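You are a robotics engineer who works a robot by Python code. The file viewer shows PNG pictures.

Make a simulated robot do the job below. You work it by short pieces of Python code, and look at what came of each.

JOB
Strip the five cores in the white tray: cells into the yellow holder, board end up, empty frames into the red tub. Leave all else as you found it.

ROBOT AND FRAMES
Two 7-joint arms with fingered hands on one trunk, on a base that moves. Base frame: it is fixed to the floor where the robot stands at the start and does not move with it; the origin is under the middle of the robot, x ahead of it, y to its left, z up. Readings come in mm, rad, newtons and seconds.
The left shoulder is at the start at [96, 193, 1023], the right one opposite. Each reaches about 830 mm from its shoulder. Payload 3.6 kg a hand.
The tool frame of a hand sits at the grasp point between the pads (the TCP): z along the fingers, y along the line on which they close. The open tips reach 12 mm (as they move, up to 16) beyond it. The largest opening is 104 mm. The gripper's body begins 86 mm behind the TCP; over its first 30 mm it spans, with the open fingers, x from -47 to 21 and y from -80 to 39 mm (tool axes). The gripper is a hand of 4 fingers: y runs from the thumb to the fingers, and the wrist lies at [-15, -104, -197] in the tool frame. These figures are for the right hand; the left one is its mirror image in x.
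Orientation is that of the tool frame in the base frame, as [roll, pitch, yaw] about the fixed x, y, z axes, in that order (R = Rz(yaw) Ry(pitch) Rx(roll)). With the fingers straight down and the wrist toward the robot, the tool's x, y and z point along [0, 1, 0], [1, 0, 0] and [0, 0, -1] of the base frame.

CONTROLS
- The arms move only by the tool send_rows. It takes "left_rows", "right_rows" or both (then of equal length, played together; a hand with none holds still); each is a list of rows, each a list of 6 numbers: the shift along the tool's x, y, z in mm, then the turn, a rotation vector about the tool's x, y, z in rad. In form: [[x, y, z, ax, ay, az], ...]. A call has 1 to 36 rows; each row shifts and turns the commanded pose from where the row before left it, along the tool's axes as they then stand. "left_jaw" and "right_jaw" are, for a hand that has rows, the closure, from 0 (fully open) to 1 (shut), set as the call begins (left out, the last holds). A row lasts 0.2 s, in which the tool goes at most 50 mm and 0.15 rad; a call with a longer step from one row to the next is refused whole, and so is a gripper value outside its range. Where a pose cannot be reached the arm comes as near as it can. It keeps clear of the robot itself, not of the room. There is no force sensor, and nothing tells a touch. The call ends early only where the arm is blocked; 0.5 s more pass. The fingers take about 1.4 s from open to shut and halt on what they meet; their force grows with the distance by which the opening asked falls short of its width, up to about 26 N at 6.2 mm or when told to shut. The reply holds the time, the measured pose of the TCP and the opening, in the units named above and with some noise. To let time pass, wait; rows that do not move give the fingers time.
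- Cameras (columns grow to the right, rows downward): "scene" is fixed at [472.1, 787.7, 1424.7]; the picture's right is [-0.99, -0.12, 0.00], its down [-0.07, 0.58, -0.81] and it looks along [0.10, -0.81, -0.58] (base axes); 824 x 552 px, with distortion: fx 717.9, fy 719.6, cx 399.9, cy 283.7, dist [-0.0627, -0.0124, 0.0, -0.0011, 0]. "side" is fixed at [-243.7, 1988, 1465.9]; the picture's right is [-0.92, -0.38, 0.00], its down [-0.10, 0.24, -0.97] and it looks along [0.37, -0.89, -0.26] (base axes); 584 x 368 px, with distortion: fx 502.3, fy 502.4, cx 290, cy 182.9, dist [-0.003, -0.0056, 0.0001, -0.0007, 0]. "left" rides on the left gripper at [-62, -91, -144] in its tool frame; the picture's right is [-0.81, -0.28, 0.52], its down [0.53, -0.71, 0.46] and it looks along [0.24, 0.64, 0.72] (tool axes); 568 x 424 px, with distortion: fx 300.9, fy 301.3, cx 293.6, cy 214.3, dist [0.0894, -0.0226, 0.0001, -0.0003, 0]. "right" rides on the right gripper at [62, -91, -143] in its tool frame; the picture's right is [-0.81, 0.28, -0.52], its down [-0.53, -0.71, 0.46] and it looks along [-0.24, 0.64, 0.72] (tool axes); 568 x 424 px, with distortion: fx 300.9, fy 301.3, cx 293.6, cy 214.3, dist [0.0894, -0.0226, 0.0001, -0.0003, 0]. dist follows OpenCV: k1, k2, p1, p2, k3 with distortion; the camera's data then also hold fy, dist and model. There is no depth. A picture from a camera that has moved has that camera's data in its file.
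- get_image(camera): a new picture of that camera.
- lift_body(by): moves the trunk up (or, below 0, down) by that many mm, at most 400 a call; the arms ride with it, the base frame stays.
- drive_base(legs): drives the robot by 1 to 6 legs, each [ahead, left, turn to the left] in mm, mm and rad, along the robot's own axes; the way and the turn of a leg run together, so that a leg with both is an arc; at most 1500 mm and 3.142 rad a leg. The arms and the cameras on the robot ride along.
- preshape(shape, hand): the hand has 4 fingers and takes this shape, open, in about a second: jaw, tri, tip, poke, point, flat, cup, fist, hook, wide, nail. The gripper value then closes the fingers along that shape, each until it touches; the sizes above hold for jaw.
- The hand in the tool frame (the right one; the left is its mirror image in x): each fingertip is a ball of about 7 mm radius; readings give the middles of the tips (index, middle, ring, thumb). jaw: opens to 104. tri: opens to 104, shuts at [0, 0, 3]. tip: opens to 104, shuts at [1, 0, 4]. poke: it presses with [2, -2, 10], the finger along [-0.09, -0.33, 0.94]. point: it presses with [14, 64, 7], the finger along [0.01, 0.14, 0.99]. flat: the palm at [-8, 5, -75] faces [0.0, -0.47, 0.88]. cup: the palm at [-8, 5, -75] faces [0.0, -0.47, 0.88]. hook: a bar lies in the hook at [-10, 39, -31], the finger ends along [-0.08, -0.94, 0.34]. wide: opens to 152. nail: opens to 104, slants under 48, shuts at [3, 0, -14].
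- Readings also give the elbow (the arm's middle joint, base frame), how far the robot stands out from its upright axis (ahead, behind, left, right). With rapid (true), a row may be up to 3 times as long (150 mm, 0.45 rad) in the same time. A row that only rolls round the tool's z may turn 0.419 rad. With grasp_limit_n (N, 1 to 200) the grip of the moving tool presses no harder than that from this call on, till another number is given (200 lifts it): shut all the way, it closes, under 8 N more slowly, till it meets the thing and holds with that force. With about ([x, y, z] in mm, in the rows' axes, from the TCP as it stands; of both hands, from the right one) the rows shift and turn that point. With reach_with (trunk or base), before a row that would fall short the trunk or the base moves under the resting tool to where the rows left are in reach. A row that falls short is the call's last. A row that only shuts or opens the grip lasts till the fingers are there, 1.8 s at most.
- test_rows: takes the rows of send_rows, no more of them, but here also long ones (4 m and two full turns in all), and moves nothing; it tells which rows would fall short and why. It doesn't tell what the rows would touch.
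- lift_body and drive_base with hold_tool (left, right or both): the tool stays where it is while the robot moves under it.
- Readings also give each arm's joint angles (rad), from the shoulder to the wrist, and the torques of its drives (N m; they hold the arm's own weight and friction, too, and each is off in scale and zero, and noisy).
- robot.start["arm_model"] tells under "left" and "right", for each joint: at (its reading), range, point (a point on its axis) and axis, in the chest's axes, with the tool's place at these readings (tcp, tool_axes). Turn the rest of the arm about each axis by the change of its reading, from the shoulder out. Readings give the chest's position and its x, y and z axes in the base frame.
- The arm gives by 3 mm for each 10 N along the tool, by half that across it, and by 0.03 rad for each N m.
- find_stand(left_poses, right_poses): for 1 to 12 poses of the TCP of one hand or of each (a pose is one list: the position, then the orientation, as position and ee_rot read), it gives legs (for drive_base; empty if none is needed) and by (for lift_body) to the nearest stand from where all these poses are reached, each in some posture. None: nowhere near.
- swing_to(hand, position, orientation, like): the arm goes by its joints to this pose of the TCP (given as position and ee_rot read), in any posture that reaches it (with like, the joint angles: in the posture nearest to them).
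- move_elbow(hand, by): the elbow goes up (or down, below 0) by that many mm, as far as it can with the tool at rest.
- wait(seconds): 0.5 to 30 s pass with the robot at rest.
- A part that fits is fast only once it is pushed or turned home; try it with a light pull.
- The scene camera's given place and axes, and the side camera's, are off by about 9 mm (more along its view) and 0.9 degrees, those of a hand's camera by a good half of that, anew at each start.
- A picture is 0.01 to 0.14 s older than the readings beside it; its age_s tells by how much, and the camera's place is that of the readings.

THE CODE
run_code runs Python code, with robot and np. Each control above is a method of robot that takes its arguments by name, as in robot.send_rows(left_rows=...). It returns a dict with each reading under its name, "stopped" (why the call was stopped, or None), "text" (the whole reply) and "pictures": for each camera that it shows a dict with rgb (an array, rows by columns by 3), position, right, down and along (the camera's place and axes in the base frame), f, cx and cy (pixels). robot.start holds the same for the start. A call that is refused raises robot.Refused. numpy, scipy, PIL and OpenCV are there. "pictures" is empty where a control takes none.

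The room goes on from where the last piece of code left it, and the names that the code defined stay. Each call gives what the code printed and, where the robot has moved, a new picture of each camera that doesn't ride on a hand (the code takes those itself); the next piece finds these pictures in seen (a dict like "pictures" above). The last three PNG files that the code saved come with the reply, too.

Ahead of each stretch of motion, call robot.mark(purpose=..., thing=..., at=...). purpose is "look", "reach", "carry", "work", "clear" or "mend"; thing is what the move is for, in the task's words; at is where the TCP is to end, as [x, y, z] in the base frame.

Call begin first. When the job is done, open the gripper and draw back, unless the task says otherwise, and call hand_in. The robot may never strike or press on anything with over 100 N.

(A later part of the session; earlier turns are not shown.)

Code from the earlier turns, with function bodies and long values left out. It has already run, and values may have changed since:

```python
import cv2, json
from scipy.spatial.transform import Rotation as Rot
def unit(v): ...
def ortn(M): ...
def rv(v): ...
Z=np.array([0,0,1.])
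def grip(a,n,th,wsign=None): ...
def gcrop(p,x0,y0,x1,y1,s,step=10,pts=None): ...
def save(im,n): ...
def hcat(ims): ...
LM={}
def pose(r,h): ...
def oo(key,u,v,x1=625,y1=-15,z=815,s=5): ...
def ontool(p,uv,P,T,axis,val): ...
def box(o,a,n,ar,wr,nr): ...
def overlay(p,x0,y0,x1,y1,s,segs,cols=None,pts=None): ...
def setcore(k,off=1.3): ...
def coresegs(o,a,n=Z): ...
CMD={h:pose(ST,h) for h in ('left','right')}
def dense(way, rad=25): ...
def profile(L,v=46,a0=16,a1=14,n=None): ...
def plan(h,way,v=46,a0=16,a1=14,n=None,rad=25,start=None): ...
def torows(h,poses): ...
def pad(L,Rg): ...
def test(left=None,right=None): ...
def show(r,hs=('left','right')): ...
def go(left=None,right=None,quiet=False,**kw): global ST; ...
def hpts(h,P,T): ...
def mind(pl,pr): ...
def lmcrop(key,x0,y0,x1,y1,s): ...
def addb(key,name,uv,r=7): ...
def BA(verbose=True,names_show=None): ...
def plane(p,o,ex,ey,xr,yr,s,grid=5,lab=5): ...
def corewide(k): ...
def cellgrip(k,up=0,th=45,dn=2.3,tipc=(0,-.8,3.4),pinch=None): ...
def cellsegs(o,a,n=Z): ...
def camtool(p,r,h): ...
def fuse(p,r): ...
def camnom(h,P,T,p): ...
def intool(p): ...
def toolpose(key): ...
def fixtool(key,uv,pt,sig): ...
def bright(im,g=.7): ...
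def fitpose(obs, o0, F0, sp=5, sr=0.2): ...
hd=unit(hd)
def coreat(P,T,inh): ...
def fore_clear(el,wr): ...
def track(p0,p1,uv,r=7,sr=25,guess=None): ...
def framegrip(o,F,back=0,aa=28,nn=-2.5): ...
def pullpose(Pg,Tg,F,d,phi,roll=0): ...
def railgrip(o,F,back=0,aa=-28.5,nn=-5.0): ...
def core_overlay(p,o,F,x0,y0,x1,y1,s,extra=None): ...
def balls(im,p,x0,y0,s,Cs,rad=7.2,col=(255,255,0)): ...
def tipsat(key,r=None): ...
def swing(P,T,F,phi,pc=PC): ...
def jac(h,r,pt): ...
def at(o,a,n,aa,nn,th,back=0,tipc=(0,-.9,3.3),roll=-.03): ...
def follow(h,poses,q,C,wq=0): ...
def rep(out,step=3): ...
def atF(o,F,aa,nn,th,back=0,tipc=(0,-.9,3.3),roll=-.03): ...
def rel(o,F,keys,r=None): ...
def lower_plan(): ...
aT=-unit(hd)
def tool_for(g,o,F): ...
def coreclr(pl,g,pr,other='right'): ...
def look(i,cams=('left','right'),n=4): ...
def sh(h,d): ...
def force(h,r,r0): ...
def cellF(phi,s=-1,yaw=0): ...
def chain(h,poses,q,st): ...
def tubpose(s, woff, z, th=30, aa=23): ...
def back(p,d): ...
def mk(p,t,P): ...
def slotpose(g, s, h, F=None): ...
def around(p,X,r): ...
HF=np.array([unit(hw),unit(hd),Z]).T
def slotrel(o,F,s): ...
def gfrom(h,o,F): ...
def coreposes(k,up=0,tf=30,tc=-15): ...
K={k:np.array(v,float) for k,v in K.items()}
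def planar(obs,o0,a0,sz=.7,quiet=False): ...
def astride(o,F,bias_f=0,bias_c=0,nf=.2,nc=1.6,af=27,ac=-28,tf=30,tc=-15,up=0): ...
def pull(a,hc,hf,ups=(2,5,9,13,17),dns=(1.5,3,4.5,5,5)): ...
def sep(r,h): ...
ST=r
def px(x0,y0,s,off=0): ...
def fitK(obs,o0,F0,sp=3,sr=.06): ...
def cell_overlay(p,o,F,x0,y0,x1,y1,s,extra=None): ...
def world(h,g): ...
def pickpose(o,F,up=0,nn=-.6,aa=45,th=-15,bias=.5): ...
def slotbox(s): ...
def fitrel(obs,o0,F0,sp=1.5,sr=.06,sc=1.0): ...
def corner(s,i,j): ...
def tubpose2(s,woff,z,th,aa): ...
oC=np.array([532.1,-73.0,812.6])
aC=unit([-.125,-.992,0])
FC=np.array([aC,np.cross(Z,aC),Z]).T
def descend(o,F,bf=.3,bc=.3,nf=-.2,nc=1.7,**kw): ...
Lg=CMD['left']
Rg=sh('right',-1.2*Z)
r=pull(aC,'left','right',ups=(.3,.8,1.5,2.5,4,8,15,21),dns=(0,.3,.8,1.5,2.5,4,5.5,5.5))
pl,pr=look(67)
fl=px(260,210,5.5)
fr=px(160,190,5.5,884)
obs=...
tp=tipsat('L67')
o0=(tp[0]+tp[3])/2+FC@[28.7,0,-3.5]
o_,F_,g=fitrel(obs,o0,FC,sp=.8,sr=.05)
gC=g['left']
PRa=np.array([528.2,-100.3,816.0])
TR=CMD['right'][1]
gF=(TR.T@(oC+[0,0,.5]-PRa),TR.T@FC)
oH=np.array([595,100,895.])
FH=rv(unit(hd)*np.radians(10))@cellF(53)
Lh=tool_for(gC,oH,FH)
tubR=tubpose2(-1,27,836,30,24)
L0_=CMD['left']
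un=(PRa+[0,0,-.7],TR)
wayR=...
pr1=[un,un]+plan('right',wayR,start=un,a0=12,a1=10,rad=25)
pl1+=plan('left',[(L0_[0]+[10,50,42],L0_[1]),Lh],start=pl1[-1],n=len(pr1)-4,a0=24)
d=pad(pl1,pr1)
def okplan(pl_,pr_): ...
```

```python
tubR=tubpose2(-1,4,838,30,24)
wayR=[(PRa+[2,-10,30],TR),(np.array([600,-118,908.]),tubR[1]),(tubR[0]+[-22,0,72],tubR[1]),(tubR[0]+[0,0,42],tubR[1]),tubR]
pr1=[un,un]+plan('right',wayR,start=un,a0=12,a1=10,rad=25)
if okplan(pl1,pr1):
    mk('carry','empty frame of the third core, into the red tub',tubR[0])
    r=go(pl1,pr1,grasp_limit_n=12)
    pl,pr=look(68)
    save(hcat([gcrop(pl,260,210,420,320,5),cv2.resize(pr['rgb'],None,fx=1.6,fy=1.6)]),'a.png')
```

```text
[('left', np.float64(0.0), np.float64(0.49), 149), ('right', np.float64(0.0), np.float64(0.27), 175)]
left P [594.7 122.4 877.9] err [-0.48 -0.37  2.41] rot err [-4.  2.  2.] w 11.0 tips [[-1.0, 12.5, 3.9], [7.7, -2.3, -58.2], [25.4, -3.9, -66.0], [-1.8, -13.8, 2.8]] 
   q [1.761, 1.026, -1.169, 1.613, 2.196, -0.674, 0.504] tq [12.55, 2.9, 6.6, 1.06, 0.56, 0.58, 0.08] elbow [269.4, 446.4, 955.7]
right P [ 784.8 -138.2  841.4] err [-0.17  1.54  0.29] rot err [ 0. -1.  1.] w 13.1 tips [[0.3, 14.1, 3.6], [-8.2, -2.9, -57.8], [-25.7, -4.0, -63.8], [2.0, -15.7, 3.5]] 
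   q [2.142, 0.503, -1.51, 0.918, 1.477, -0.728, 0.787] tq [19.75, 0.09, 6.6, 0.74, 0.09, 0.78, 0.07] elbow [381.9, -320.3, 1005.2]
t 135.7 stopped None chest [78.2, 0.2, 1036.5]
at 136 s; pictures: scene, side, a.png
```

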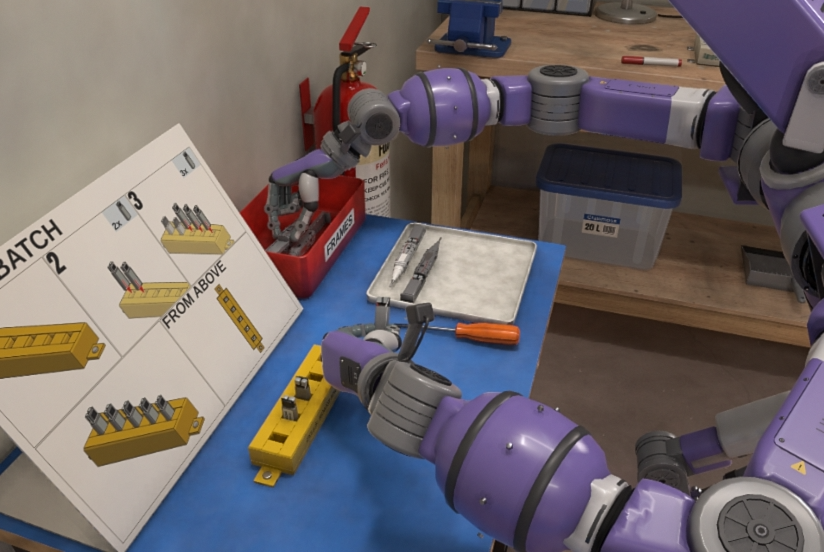

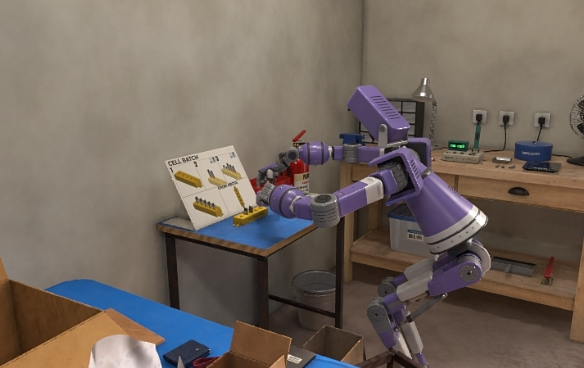

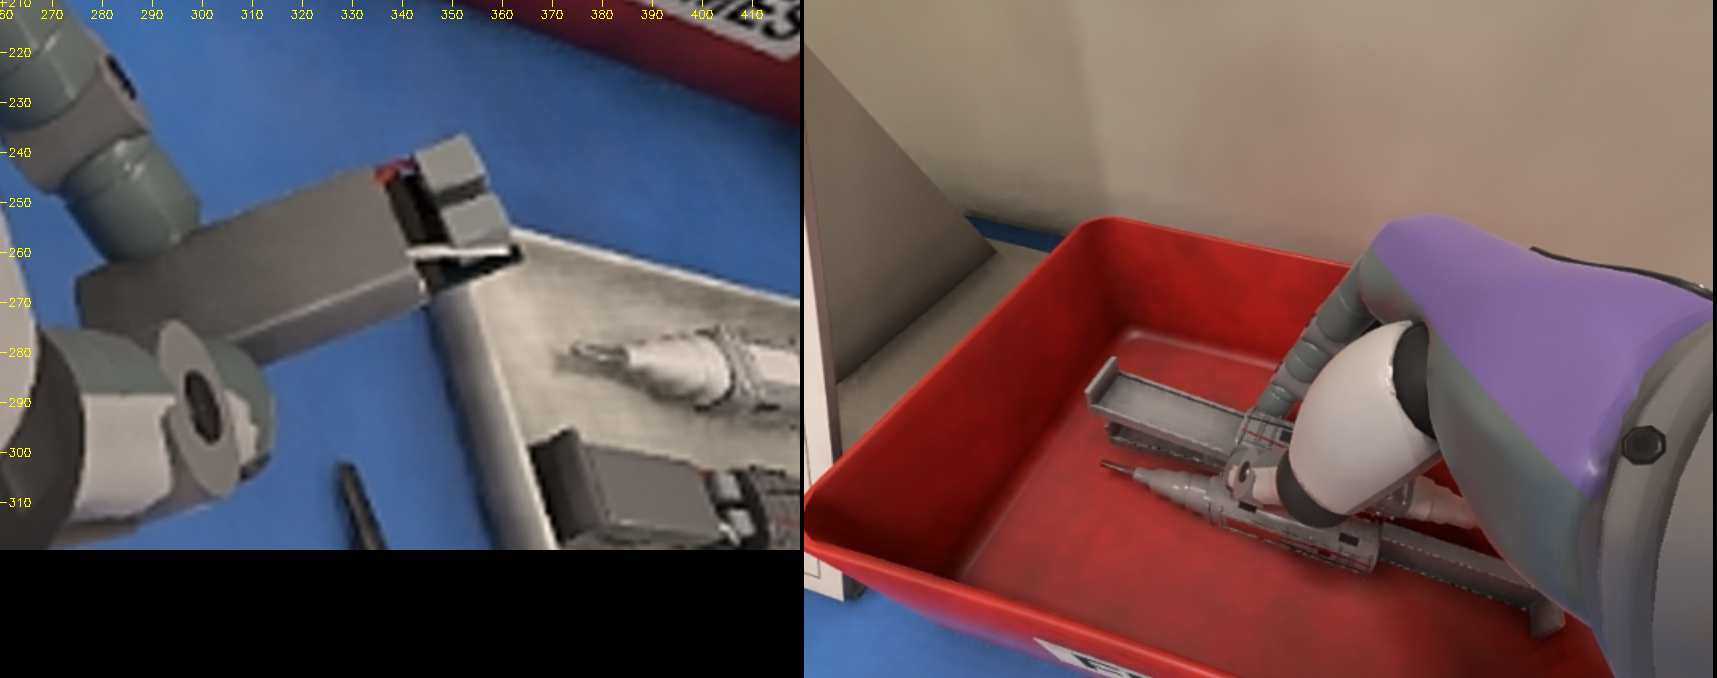

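```python
fl=px(260,210,5)
P,T=toolpose('L68');oh,Fh=P+T@gC[0],T@gC[1]
o_,F_,g=fitrel([('L68','cf',fl(446,158)),('L68','cn',fl(474,216)),('L68','white',fl(409,250)),('L68','red',fl(380,176)),('L68','tp',fl(78,278))],oh,Fh,sp=.8,sr=.04,sc=.01);gC=g['left']
oh,Fh=P+T@gC[0],T@gC[1];Rh=atF(oh,Fh,-6,.4,113,tipc=(0,-1.7,3.6))
R0_=CMD['right'];upR=(R0_[0]+[0,-6,50],R0_[1])
mk('clear','empty frame of the third core, left in the tub',upR[0])
r=go(None,[R0_]*3+plan('right',[upR],a0=14,a1=22),right_jaw=.72)
pr,=look(69,('right',));im1=pr['rgb']
pr1=plan('right',[(upR[0]+[-28,10,28],upR[1]),back(Rh,80),back(Rh,28)],a0=22,a1=12,rad=30)
print(mind(None,pr1),[P.round().tolist() for P,T in pr1])
if okplan(None,pr1) and mind(None,pr1).min()>10 and r['right_gripper_width']>24:
    mk('reach','third cell, taken over by its board end',Rh[0])
    r=go(None,pr1)
    pl,pr,ps=look(70,('left','right','scene'))
    bs=around(ps,oh,25)
    save(hcat([gcrop(pl,320,220,380,280,11),gcrop(pr,245,250,305,310,11),gcrop(ps,*bs,10)]),'b.png');print(bs)
save(im1,'a.png')
```

```text
res [ 0.4  0.3 -0.1 -0.2  0.1  0.  -0.3 -0.5 -0.2  0.1] shifts [0. 0. 0.] moved [ 0.1 -0.9 -0.9] [ 0.  -0.6 -1.8]
left tips in thing [[-28.0, 12.4, 4.1], [-26.4, -13.9, 4.4]] true-cmd [-0.1  0.2  0.6]
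right P [ 784.1 -145.1  891.3] err [-0.87  0.64  0.19] rot err [ 0. -1.  1.] w 27.7 tips [[0.3, 22.1, 5.1], [-8.5, -3.9, -47.0], [-24.8, -6.5, -55.2], [0.6, -22.9, 3.4]] 
   q [2.241, 0.517, -1.518, 0.92, 1.534, -0.81, 0.768] tq [20.01, -0.08, 6.69, 0.82, 0.16, 0.67, 0.07] elbow [381.0, -321.1, 1030.4]
t 138.2 stopped None chest [81.1, -0.3, 1034.5]
[281. 257. 221. 183. 148. 114.  86.  58.  37.  26.] [[772.0, -141.0, 905.0], [743.0, -122.0, 920.0], [714.0, -93.0, 923.0], [684.0, -65.0, 925.0], [655.0, -36.0, 927.0], [626.0, -7.0, 930.0], [597.0, 21.0, 932.0], [588.0, 49.0, 923.0], [591.0, 67.0, 912.0], [592.0, 76.0, 907.0]]
[('right', np.float64(0.0), np.float64(0.51), 183)]
right P [592.4  77.1 907.1] err [0.59 0.78 0.46] rot err [0. 4. 2.] w 27.7 tips [[0.3, 22.1, 5.1], [-8.5, -3.9, -47.0], [-24.8, -6.5, -55.2], [0.6, -22.9, 3.4]] 
   q [2.07, 0.607, -1.452, 1.937, 0.714, -0.846, 2.251] tq [14.81, 0.05, 8.5, 1.22, -0.58, 0.5, 0.07] elbow [364.9, -347.3, 992.8]
t 140.5 stopped None chest [79.6, -0.2, 1036.4]
(358, 281, 408, 331)
at 141 s; pictures: scene, side, b.png, a.png
```

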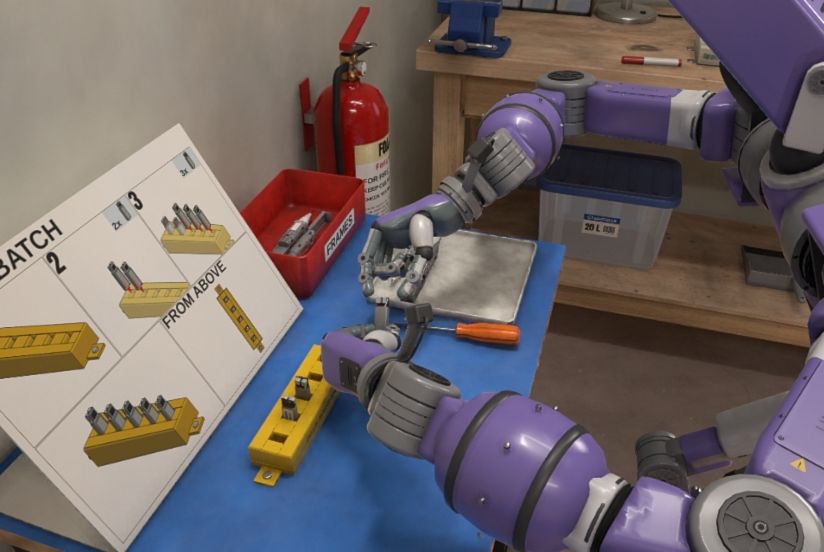

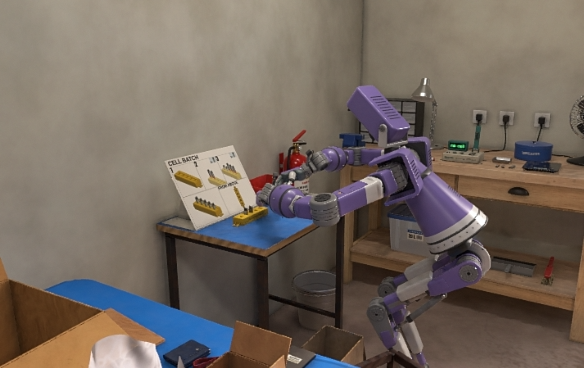

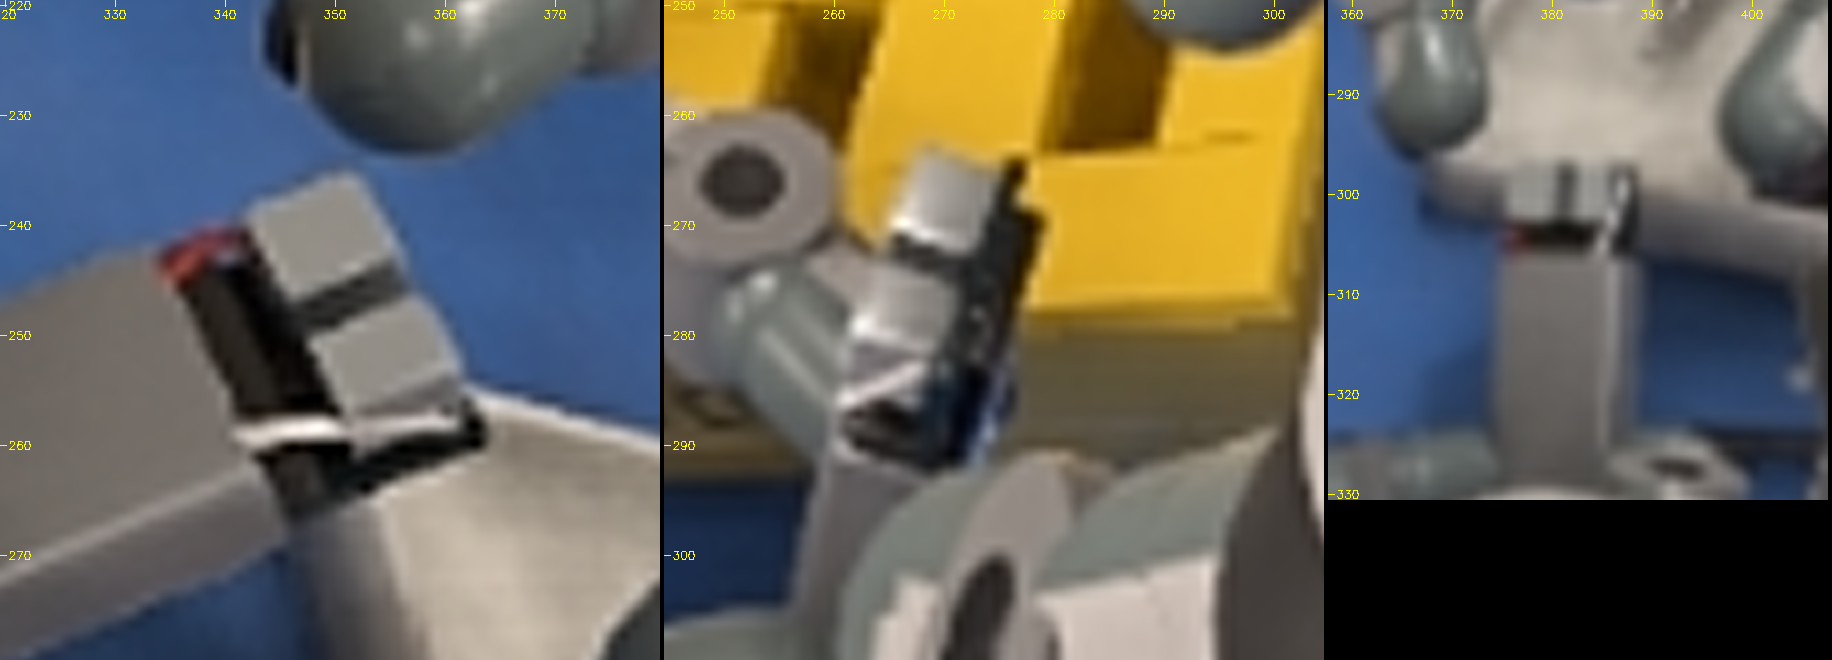

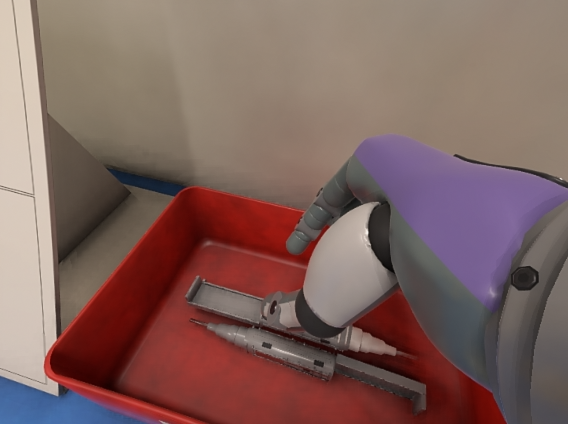

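```python
K['shtop']=np.array([0,-7.0,4.1]);K['shbot']=np.array([0,-7.3,-3.2])
fl=px(320,220,11);fr=px(245,250,11,664);fs=px(358,281,10,1328)
obs=[('L70','cf',fl(320,236)),('L70','cn',fl(385,356)),('L70','white',fl(240,435)),('L70','red',fl(168,268)),('L70','shtop',fl(252,470)),('L70','shbot',fl(288,540)),('L70','tp',px(260,210,5)(78,278)),
('R70','cf',fr(905,205)),('R70','cn',fr(866,318)),('R70','white',fr(845,400)),('R70','shtop',fr(843,443)),('R70','shbot',fr(960,480)),
('S70','cf',fs(1533,195)),('S70','cn',fs(1595,197)),('S70','white',fs(1603,250)),('S70','red',fs(1515,243)),('S70','shbot',fs(1640,258))]
o_,F_,g=fitrel(obs,oh,Fh,sp=1.5,sr=.04)
oR,FR=world('right',g['right']);tg=atF(oR,FR,-6,.4,113,tipc=(0,-1.5,3.6));print(tg[0]-CMD['right'][0],np.degrees(Rot.from_matrix(tg[1]@CMD['right'][1].T).as_rotvec()))
r=go(None,plan('right',[tg],a0=14,a1=7))
pl,pr=look(71)
save(hcat([gcrop(pl,280,210,380,310,8),gcrop(pr,255,230,325,310,10)]),'b.png')
```

```text
res [ 0.4 -0.2 -0.2  0.1  0.3  0.1  0.4 -0.1 -0.3 -0.2 -0.9 -0.1  0.2  0.4  0.2  0.3  0.1  0.3 -0.1  0.6 -0.  -0.8 -0.2 -0.4  0.2 -0.9  0.1 -0.8 -0.1  0.6  0.4
  0.7 -0.2  0.3] shifts [ 0.6 -0.2  0.1 -0.   0.2 -0.2 -0.1 -0.   0. ] moved [-0.1  1.2  0.8] [ 0.8 -0.5  0.6]
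left tips in thing [[-28.5, 10.6, 4.6], [-28.0, -14.0, 4.4]] true-cmd [0.8 1.1 0.9]
right tips in thing [[19.1, 21.0, -10.2], [19.1, -24.0, -9.4]] true-cmd [-0.2  1.1  0.4]
[  4.66  23.31 -14.45] [-0.25 -0.02  1.07]
right P [597.1 100.9 893. ] err [0.63 1.27 0.82] rot err [6. 1. 1.] w 27.7 tips [[0.3, 22.1, 5.1], [-8.5, -3.9, -47.0], [-24.8, -6.5, -55.2], [0.6, -22.9, 3.4]] 
   q [2.061, 0.539, -1.48, 1.878, 0.681, -0.822, 2.267] tq [14.98, -0.15, 8.67, 1.07, -0.59, 0.51, 0.05] elbow [374.2, -329.9, 983.0]
t 141.5 stopped None chest [79.8, -0.4, 1035.5]
at 141 s; pictures: scene, side, b.png
```

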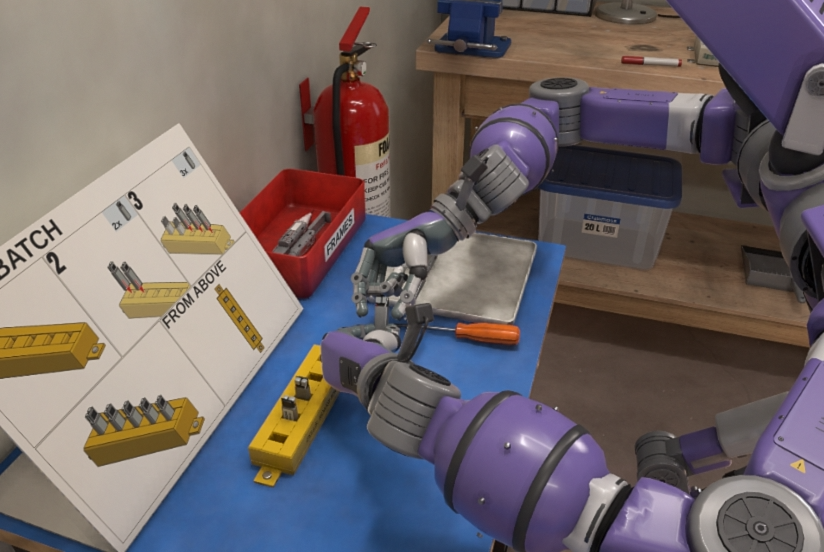

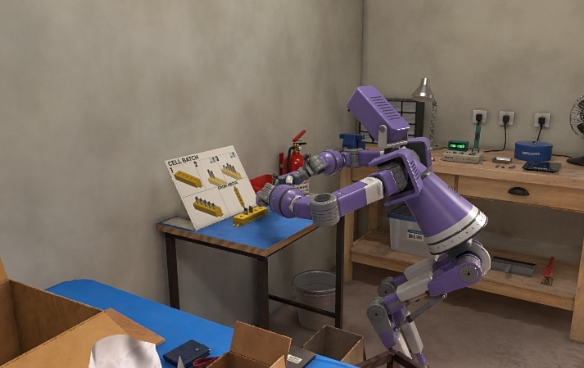

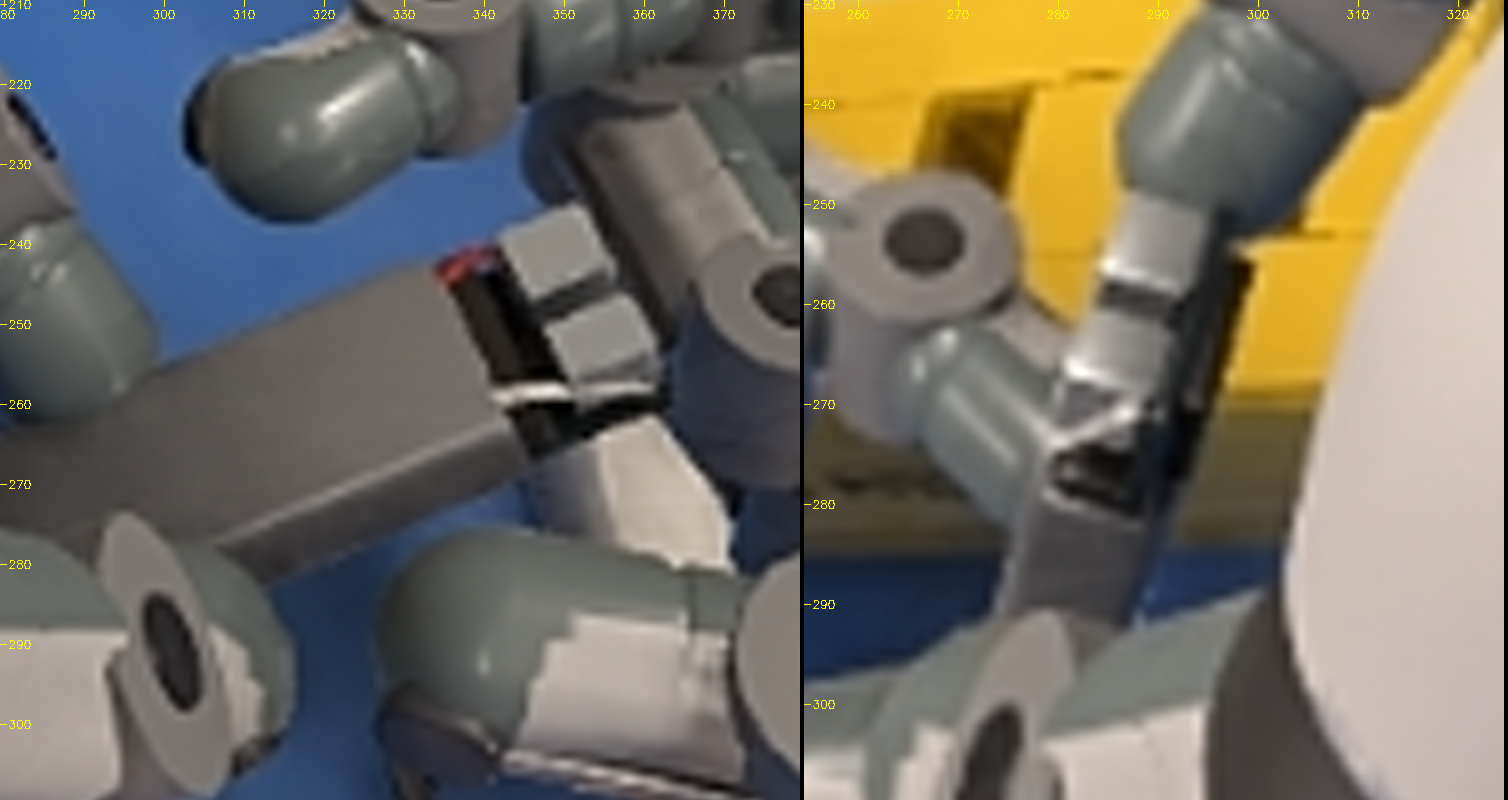

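```python
tg=sh('right',F_@[0,0,.5])
r=go(None,[tg]*3,right_jaw=1.0,grasp_limit_n=12)
pl,pr=look(72)
save(hcat([gcrop(pl,280,210,380,310,8),gcrop(pr,255,230,325,310,10)]),'b.png')
```

```text
right P [596.7 101.  893. ] err [0.11 0.98 0.53] rot err [6. 1. 1.] w 9.9 tips [[1.0, 9.3, 3.8], [-9.2, -4.1, -53.4], [-24.7, -7.9, -61.6], [0.3, -15.5, 2.9]] 
   q [2.061, 0.539, -1.48, 1.88, 0.679, -0.824, 2.267] tq [15.57, 0.13, 8.62, 0.82, -0.59, 0.4, 0.04] elbow [374.2, -329.9, 983.0]
t 143.2 stopped None chest [79.8, -0.5, 1035.5]
at 143 s; pictures: scene, side, b.png
```

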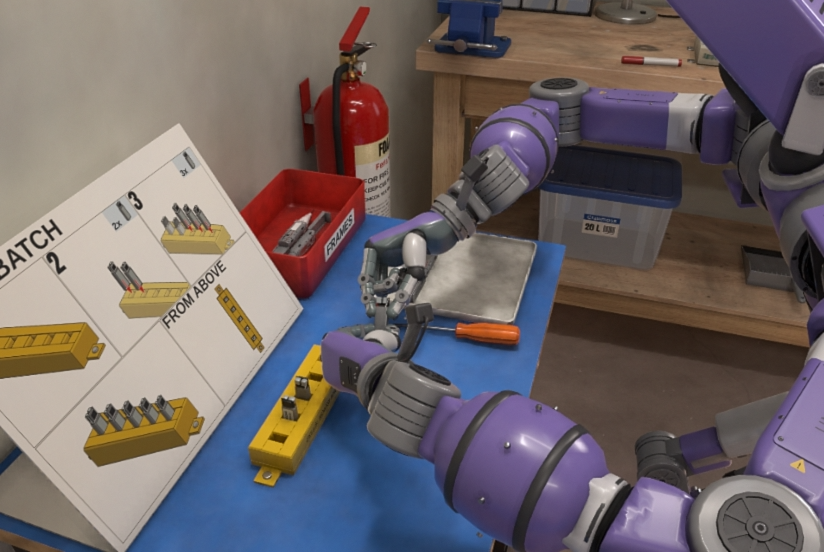

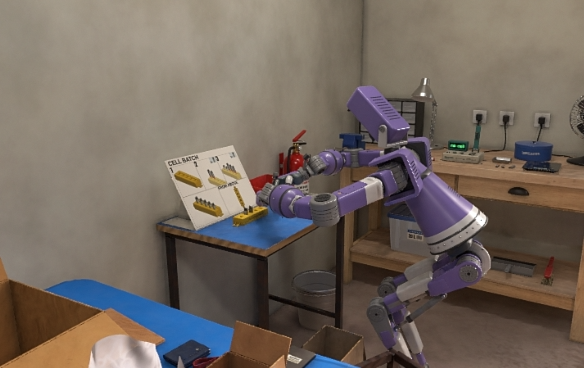

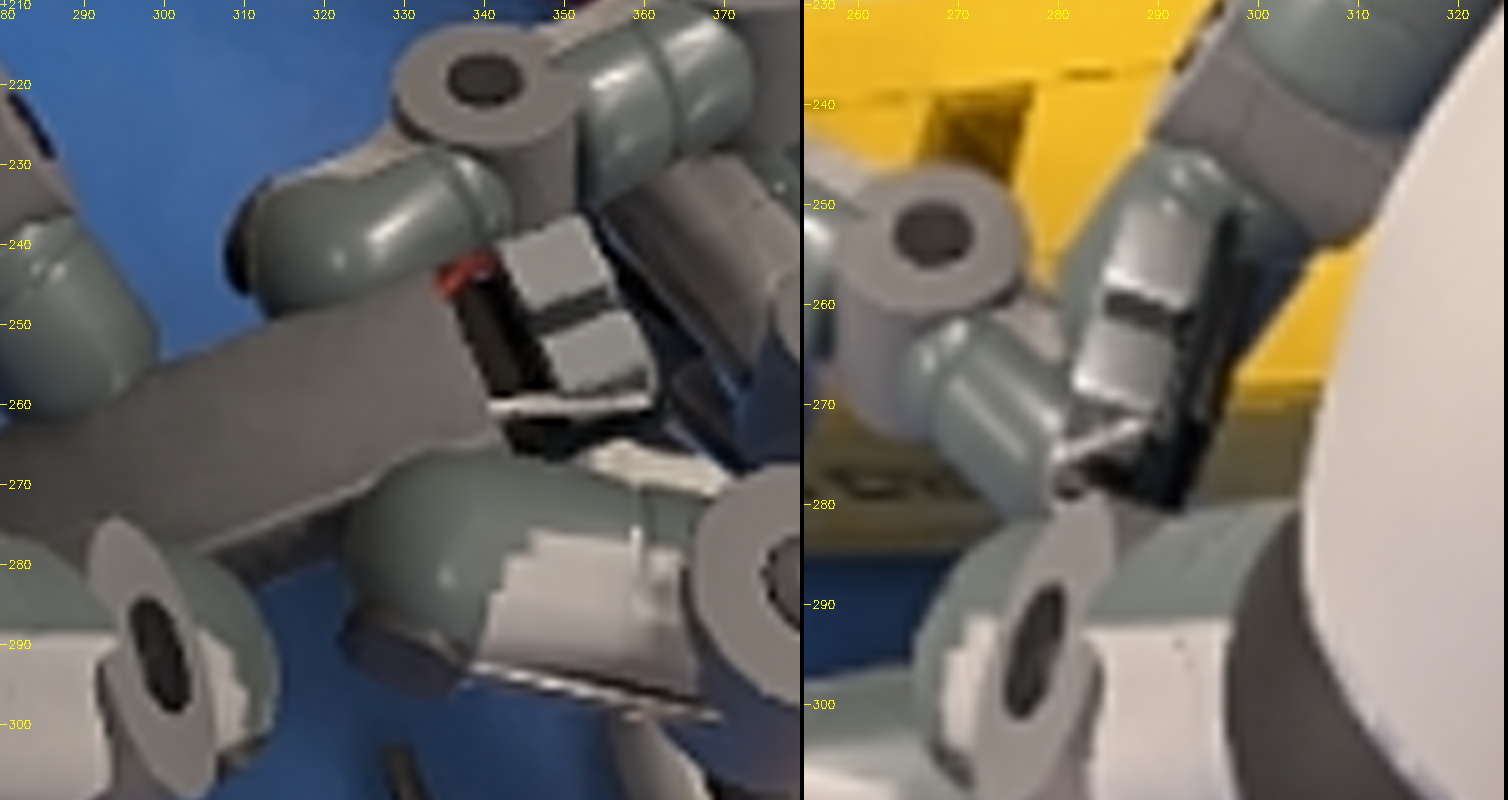

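```python
fl=px(280,210,8);fr=px(255,230,10,804)
obs=[('L72','cf',fl(552,263)),('L72','cn',fl(594,345)),('L72','white',fl(494,405)),('L72','red',fl(445,282)),('L72','shtop',fl(500,432)),
('R72','cf',fr(1117,245)),('R72','cn',fr(1082,357)),('R72','white',fr(1060,457)),('R72','shbot',fr(1170,522))]
o_,F_,g=fitrel(obs,o_,F_,sp=1.2,sr=.03);gR=g['right']
FiR=cellF(90);pre=slotpose(gR,'s1',8,FiR);print(pre[0])
L0_=CMD['left'];R0_=CMD['right']
waitL=(np.array([552,240,890.]),grip(aT,Z,-15))
pl1=[L0_]*3+plan('left',[back(L0_,45),waitL],a0=18)
pr1=[R0_]*4+plan('right',[(pre[0]+[-20,-15,14],pre[1]),pre],a0=10,a1=8,n=8)
print(len(pl1),len(pr1),mind(pl1,pr1))
if okplan(pl1,pr1) and mind(pl1,pr1)[5:].min()>25:
    mk('carry','third cell, into the yellow holder, board end up',slotpose(gR,'s1',-20,FiR)[0])
    r=go(pl1,pr1,left_jaw=.745)
    pl,pr,ps=look(73,('left','right','scene'))
    P,T=toolpose('R73');oc,Fc=P+T@gR[0],T@gR[1];X=LM['s1']+Z*22;bl=around(pl,X,40);bs=around(ps,X,40);print(bl,bs)
    save(hcat([cell_overlay(pl,oc,Fc,*bl,10,slotbox('s1')+slotbox('s0')),cell_overlay(ps,oc,Fc,*bs,10,slotbox('s1'))]),'a.png')
    save(hcat([gcrop(pl,*bl,10),gcrop(ps,*bs,10)]),'b.png')
```

```text
res [ 0.1 -0.6  0.2  0.3  0.1  0.2 -0.3  0.2 -0.1 -0.3  0.2  0.7  0.1  0.4 -0.4 -0.7  0.2 -0.2] shifts [ 1.   0.1  0.8 -0.9 -0.3 -1.2] moved [ 0.3 -0.2  0.5] [-0.  -1.1  0.4]
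left tips in thing [[-28.0, 11.4, 5.3], [-28.5, -12.7, 5.0]] true-cmd [1.3 1.2 1.8]
right tips in thing [[-4.5, 10.0, 1.0], [-4.7, -14.8, 0.2]] true-cmd [-1.3  0.2  1.4]
[670.53 160.41 871.61]
13 14 [-2. -2. -2. 10. 35. 42. 50. 59. 70. 72. 70. 61. 52. 49.]
[('left', np.float64(0.0), np.float64(0.59), 151), ('right', np.float64(0.0), np.float64(0.41), 174)]
left P [553.5 240.3 892.5] err [1.5 0.3 2.5] rot err [ 2.  1. -2.] w 25.2 tips [[0.2, 20.6, 4.2], [8.0, -3.3, -46.9], [24.9, -7.2, -55.2], [0.0, -20.3, 3.2]] 
   q [2.128, 1.237, -1.292, 1.922, 1.485, -1.089, 0.616] tq [10.59, 0.75, 6.61, -0.03, 0.06, 0.57, 0.12] elbow [226.6, 476.3, 1020.4]
right P [669.5 161.2 872.2] err [-1.03  0.79  0.59] rot err [0. 4. 4.] w 10.2 tips [[1.0, 9.3, 3.8], [-9.2, -2.4, -58.9], [-25.8, -3.9, -65.6], [0.4, -14.5, 3.0]] 
   q [2.313, 0.012, -1.66, 1.19, 1.035, -1.063, 1.684] tq [17.77, 0.54, 7.13, -0.26, -0.61, 0.35, 0.1] elbow [408.3, -169.7, 1052.2]
t 147.2 stopped None chest [79.2, -0.1, 1034.7]
(279, 109, 359, 189) (272, 322, 352, 402)
at 147 s; pictures: scene, side, a.png, b.png
```

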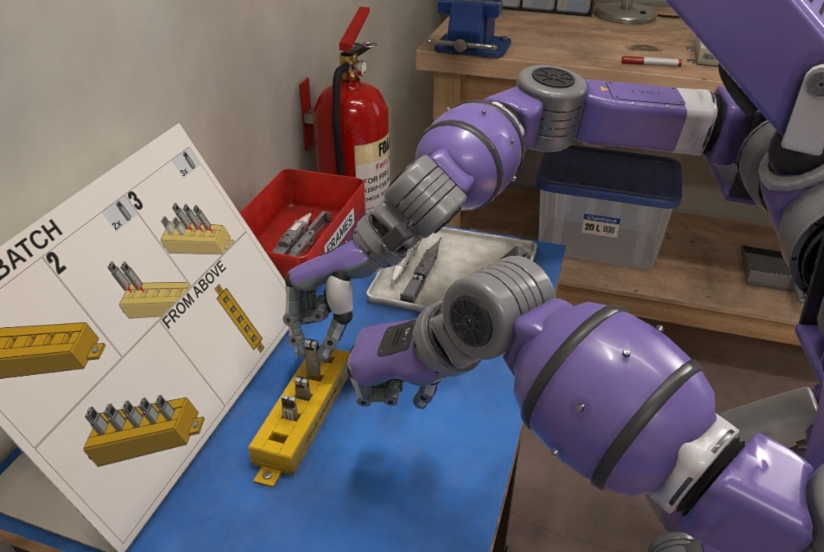

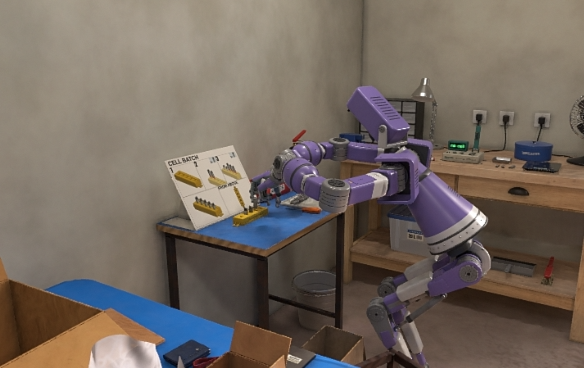

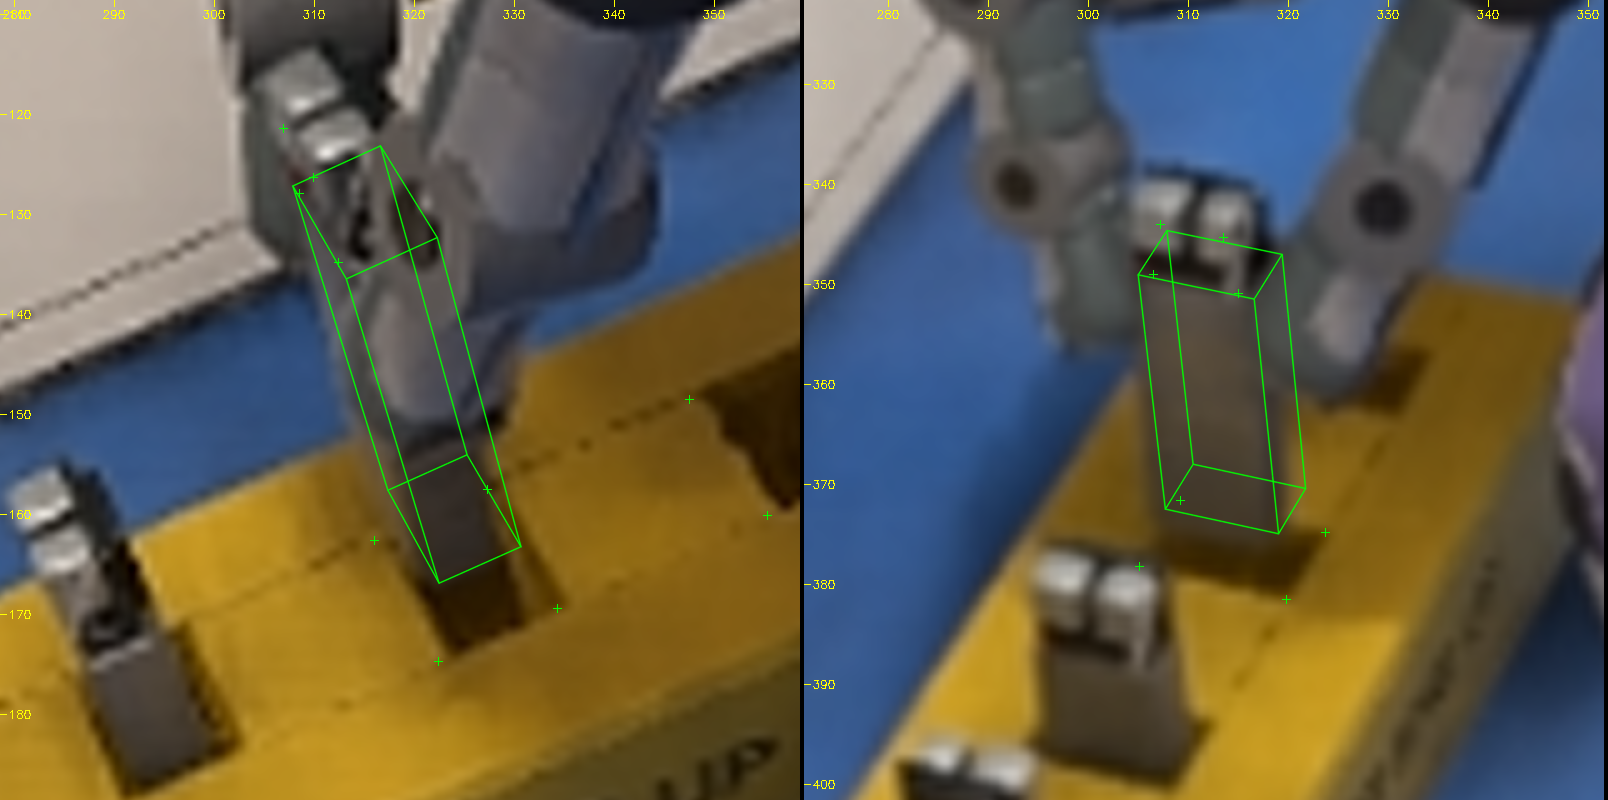

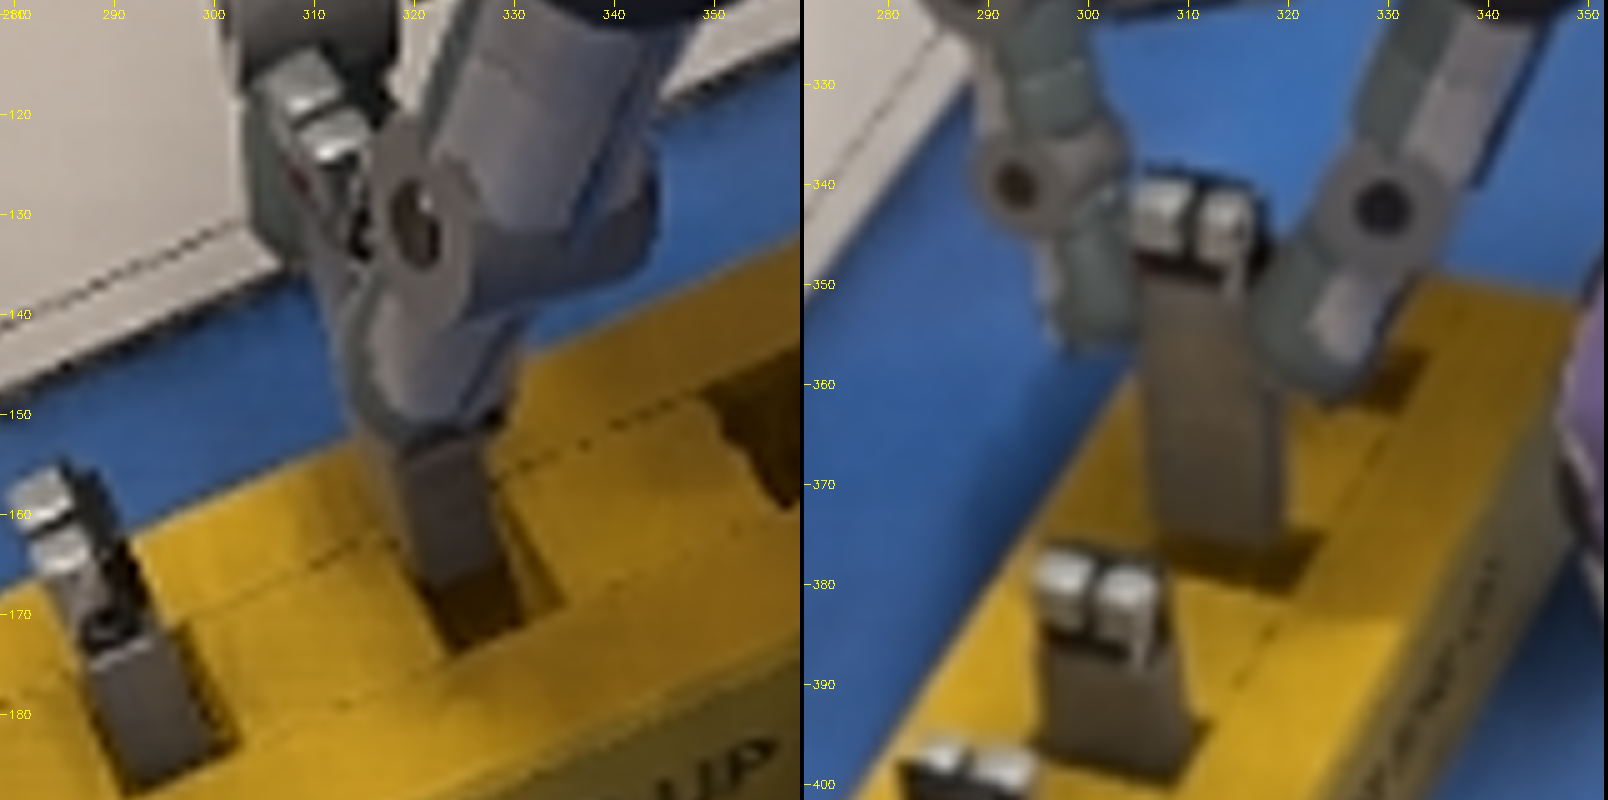

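```python
fl=px(279,109,10);fs=px(272,322,10,804)
obs=[('L73','tm',fl(424,596)),('L73','bm',fl(503,563)),('L73','red',fl(298,182)),('L73','cf',fl(278,115)),
('L73',corner('s1',1,-1),fl(450,657)),('L73',corner('s1',-1,-1),fl(567,604)),('L73',corner('s1',-1,1),fl(497,488)),('L73',corner('s0',1,1),fl(702,393)),
('S73','tp',fs(1152,537)),('S73','tm',fs(1268,558)),('S73','white',fs(1233,290)),('S73','red',fs(1146,265)),('S73','cf',fs(1157,215)),('S73','cn',fs(1222,226))]
o_,F_,g=fitrel(obs,oc,Fc,sp=2,sr=.06);slotrel(o_,F_,'s1')
gR=gfrom('right',o_,F_);tg=slotpose(gR,'s1',3,FiR)
if np.linalg.norm(tg[0]-CMD['right'][0])<12:
    r=go(None,plan('right',[tg],n=2))
    pl,ps=look(74,('left','scene'))
    oc,Fc=world('right',gR)
    save(hcat([gcrop(pl,*bl,10),gcrop(ps,*bs,10)]),'b.png')
```

```text
res [-0.7 -0.4 -0.8 -0.3  0.   0.5  1.1  0.1 -0.1  0.1  0.1  0.1  0.1 -0.2 -0.2  0.2  0.7 -0.8  0.3 -1.2  0.  -0.1  0.1  1.  -0.3  0.6 -0.4  0.4] shifts [ 0.8  0.9 -0.4 -0.1 -0.  -0. ] moved [0.3 0.4 0.8] [2.9 5.  1.8]
left tips in thing [[3.2, -103.8, 62.7], [2.7, -144.7, 64.9]] true-cmd [ 2.6  0.9 -0. ]
shoulder [-0.31  0.31 45.49] bottom [-1.66  3.54  8.66] axes a,w,n [[0.037, -0.087, 0.996], [0.998, 0.053, -0.032], [-0.05, 0.995, 0.089]]
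right P [671.1 160.6 867.5] err [0.4  0.77 1.16] rot err [-0.  2. -2.] w 8.9 tips [[0.4, 10.4, 5.7], [-9.6, -3.1, -59.6], [-25.8, -3.9, -65.6], [0.4, -14.5, 3.0]] 
   q [2.313, -0.054, -1.662, 1.14, 0.984, -1.169, 1.689] tq [17.34, 0.59, 6.58, -0.29, -0.68, 0.26, 0.11] elbow [408.0, -148.7, 1049.0]
t 148.2 stopped None chest [80.2, 0.2, 1033.0]
at 148 s; pictures: scene, side, b.png
```

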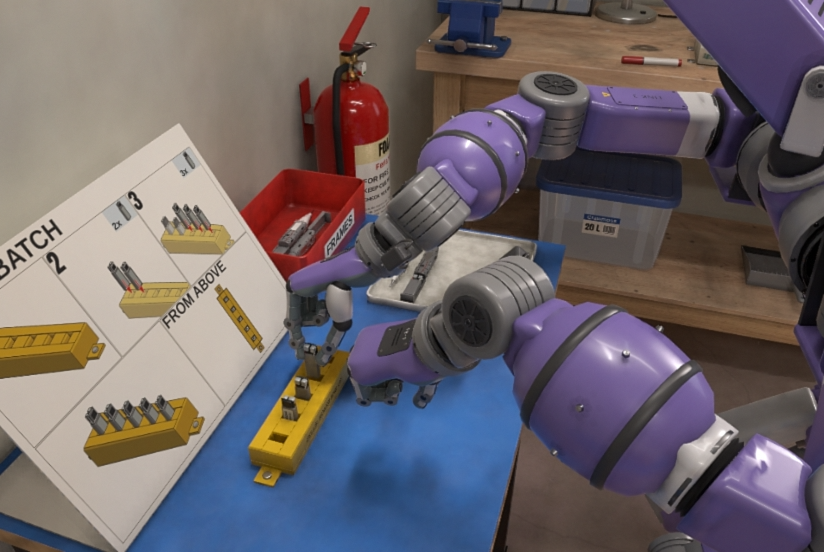

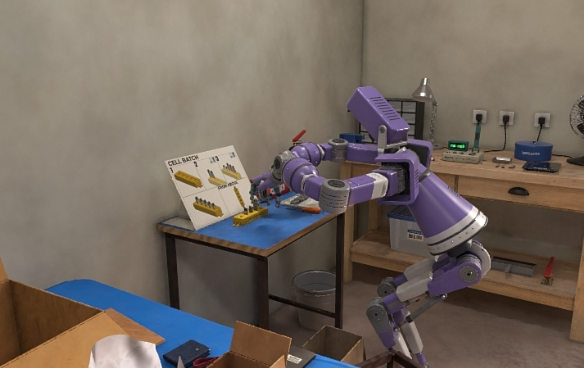

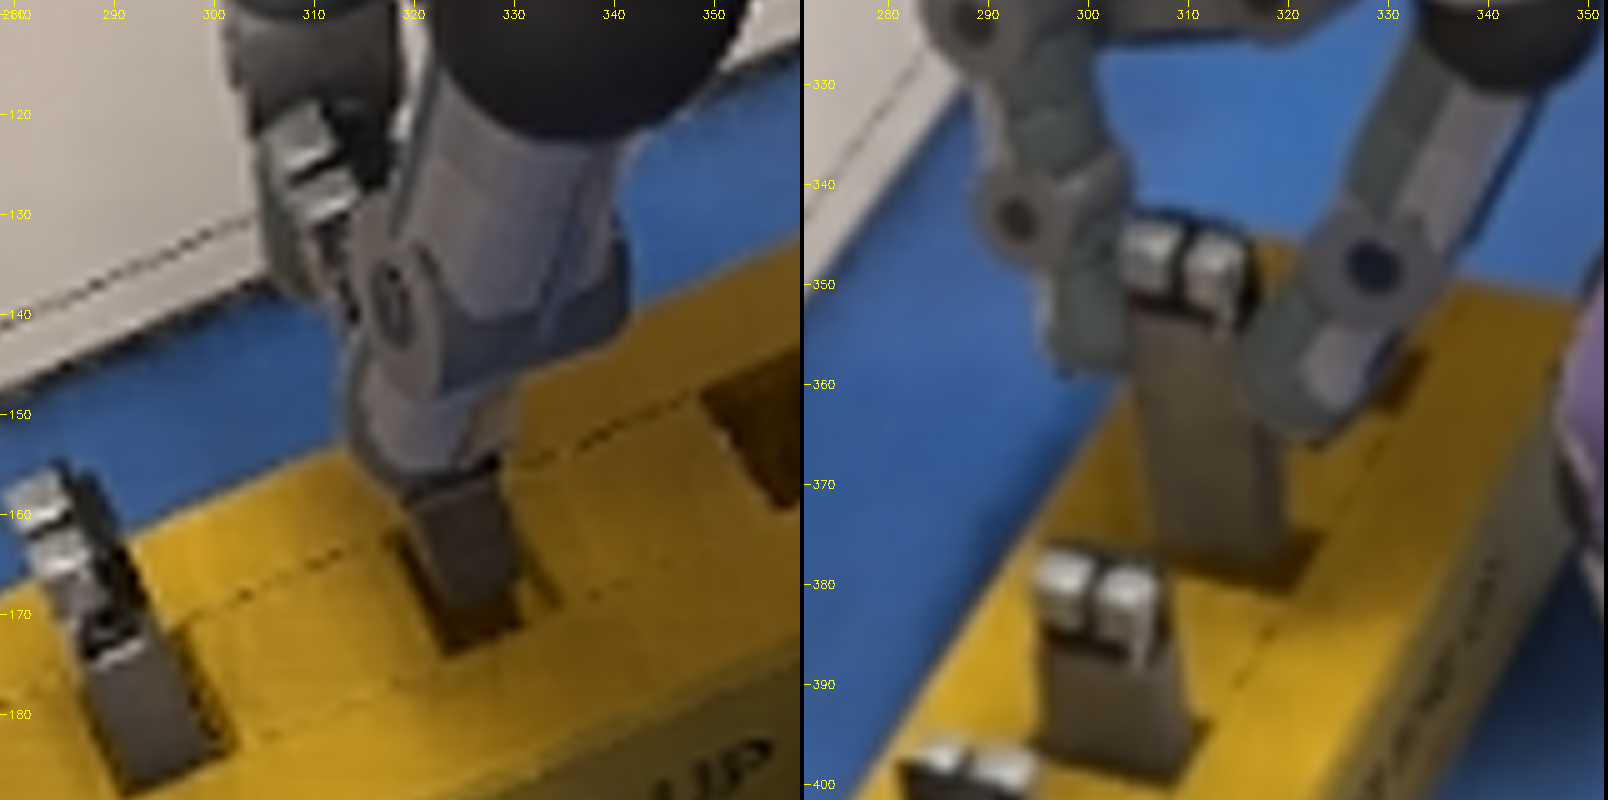

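```python
obs=[('L74','tm',fl(455,616)),('L74','bm',fl(527,578)),('L74','cf',fl(272,165)),
('L74',corner('s1',1,-1),fl(446,660)),('L74',corner('s1',-1,-1),fl(562,606)),('L74',corner('s1',1,1),fl(388,538)),('L74',corner('s0',1,1),fl(699,394)),
('S74','tp',fs(1155,548)),('S74','tm',fs(1268,573)),('S74','white',fs(1224,325)),('S74','cf',fs(1145,255)),('S74','cn',fs(1210,268))]
o_,F_,g=fitrel(obs,oc,Fc,sp=2,sr=.02);slotrel(o_,F_,'s1')
def insert(h,o,F,s,other=None,**kw):
    b=(o+F@[-37,0,.4]-LM[s]);d0=-b*[1,1,0]*.85;D=b[2]+19.5;c=CMD[h];print('offset',b@HF)
    assert np.linalg.norm(d0)<2.6
    rows=[(c[0]+d0-Z*D*f,c[1]) for f in (.05,.25,.58,.86,1)];r0=ST
    r=go(**{h:rows,('left' if h=='right' else 'right'):other},**kw);print(force(h,r,r0));return r
r=insert('right',o_,F_,'s1')
pl,ps=look(75,('left','scene'))
save(hcat([gcrop(pl,*bl,10),gcrop(ps,*bs,10)]),'b.png')
```

```text
res [-0.9 -0.4 -0.5 -0.1  1.1  0.3  0.1 -0.1  0.4  0.1 -0.6  0.  -0.1  0.3  0.5 -0.5  0.2 -0.9  0.   0.3 -0.   0.7 -0.3  0.4] shifts [ 0.7  1.1 -0.5 -0.1 -0.  -0. ] moved [0.6 0.7 1.1] [ 0.8 -0.5  1.3]
left tips in thing [[15.2, -107.4, 57.2], [15.3, -148.3, 57.9]] true-cmd [2.5 0.9 0.3]
shoulder [ 0.74  1.1  40.55] bottom [-0.12  0.79  3.56] axes a,w,n [[0.023, 0.009, 1.0], [1.0, 0.015, -0.023], [-0.015, 1.0, -0.008]]
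offset [-0.12  0.79  3.56]
right P [671.1 159.5 843.5] err [0.42 0.35 0.22] rot err [-0.  2.  0.] w 8.8 tips [[0.4, 10.4, 5.7], [-9.6, -3.1, -59.6], [-25.8, -3.9, -65.6], [0.7, -15.5, 2.5]] 
   q [2.238, -0.047, -1.623, 1.148, 0.901, -1.176, 1.689] tq [17.86, 0.53, 6.72, -0.3, -0.85, 0.14, 0.12] elbow [406.4, -147.7, 1025.4]
t 149.5 stopped None chest [80.1, 0.1, 1032.7]
[ 0.34  0.27 -0.91]
at 149 s; pictures: scene, side, b.png
```

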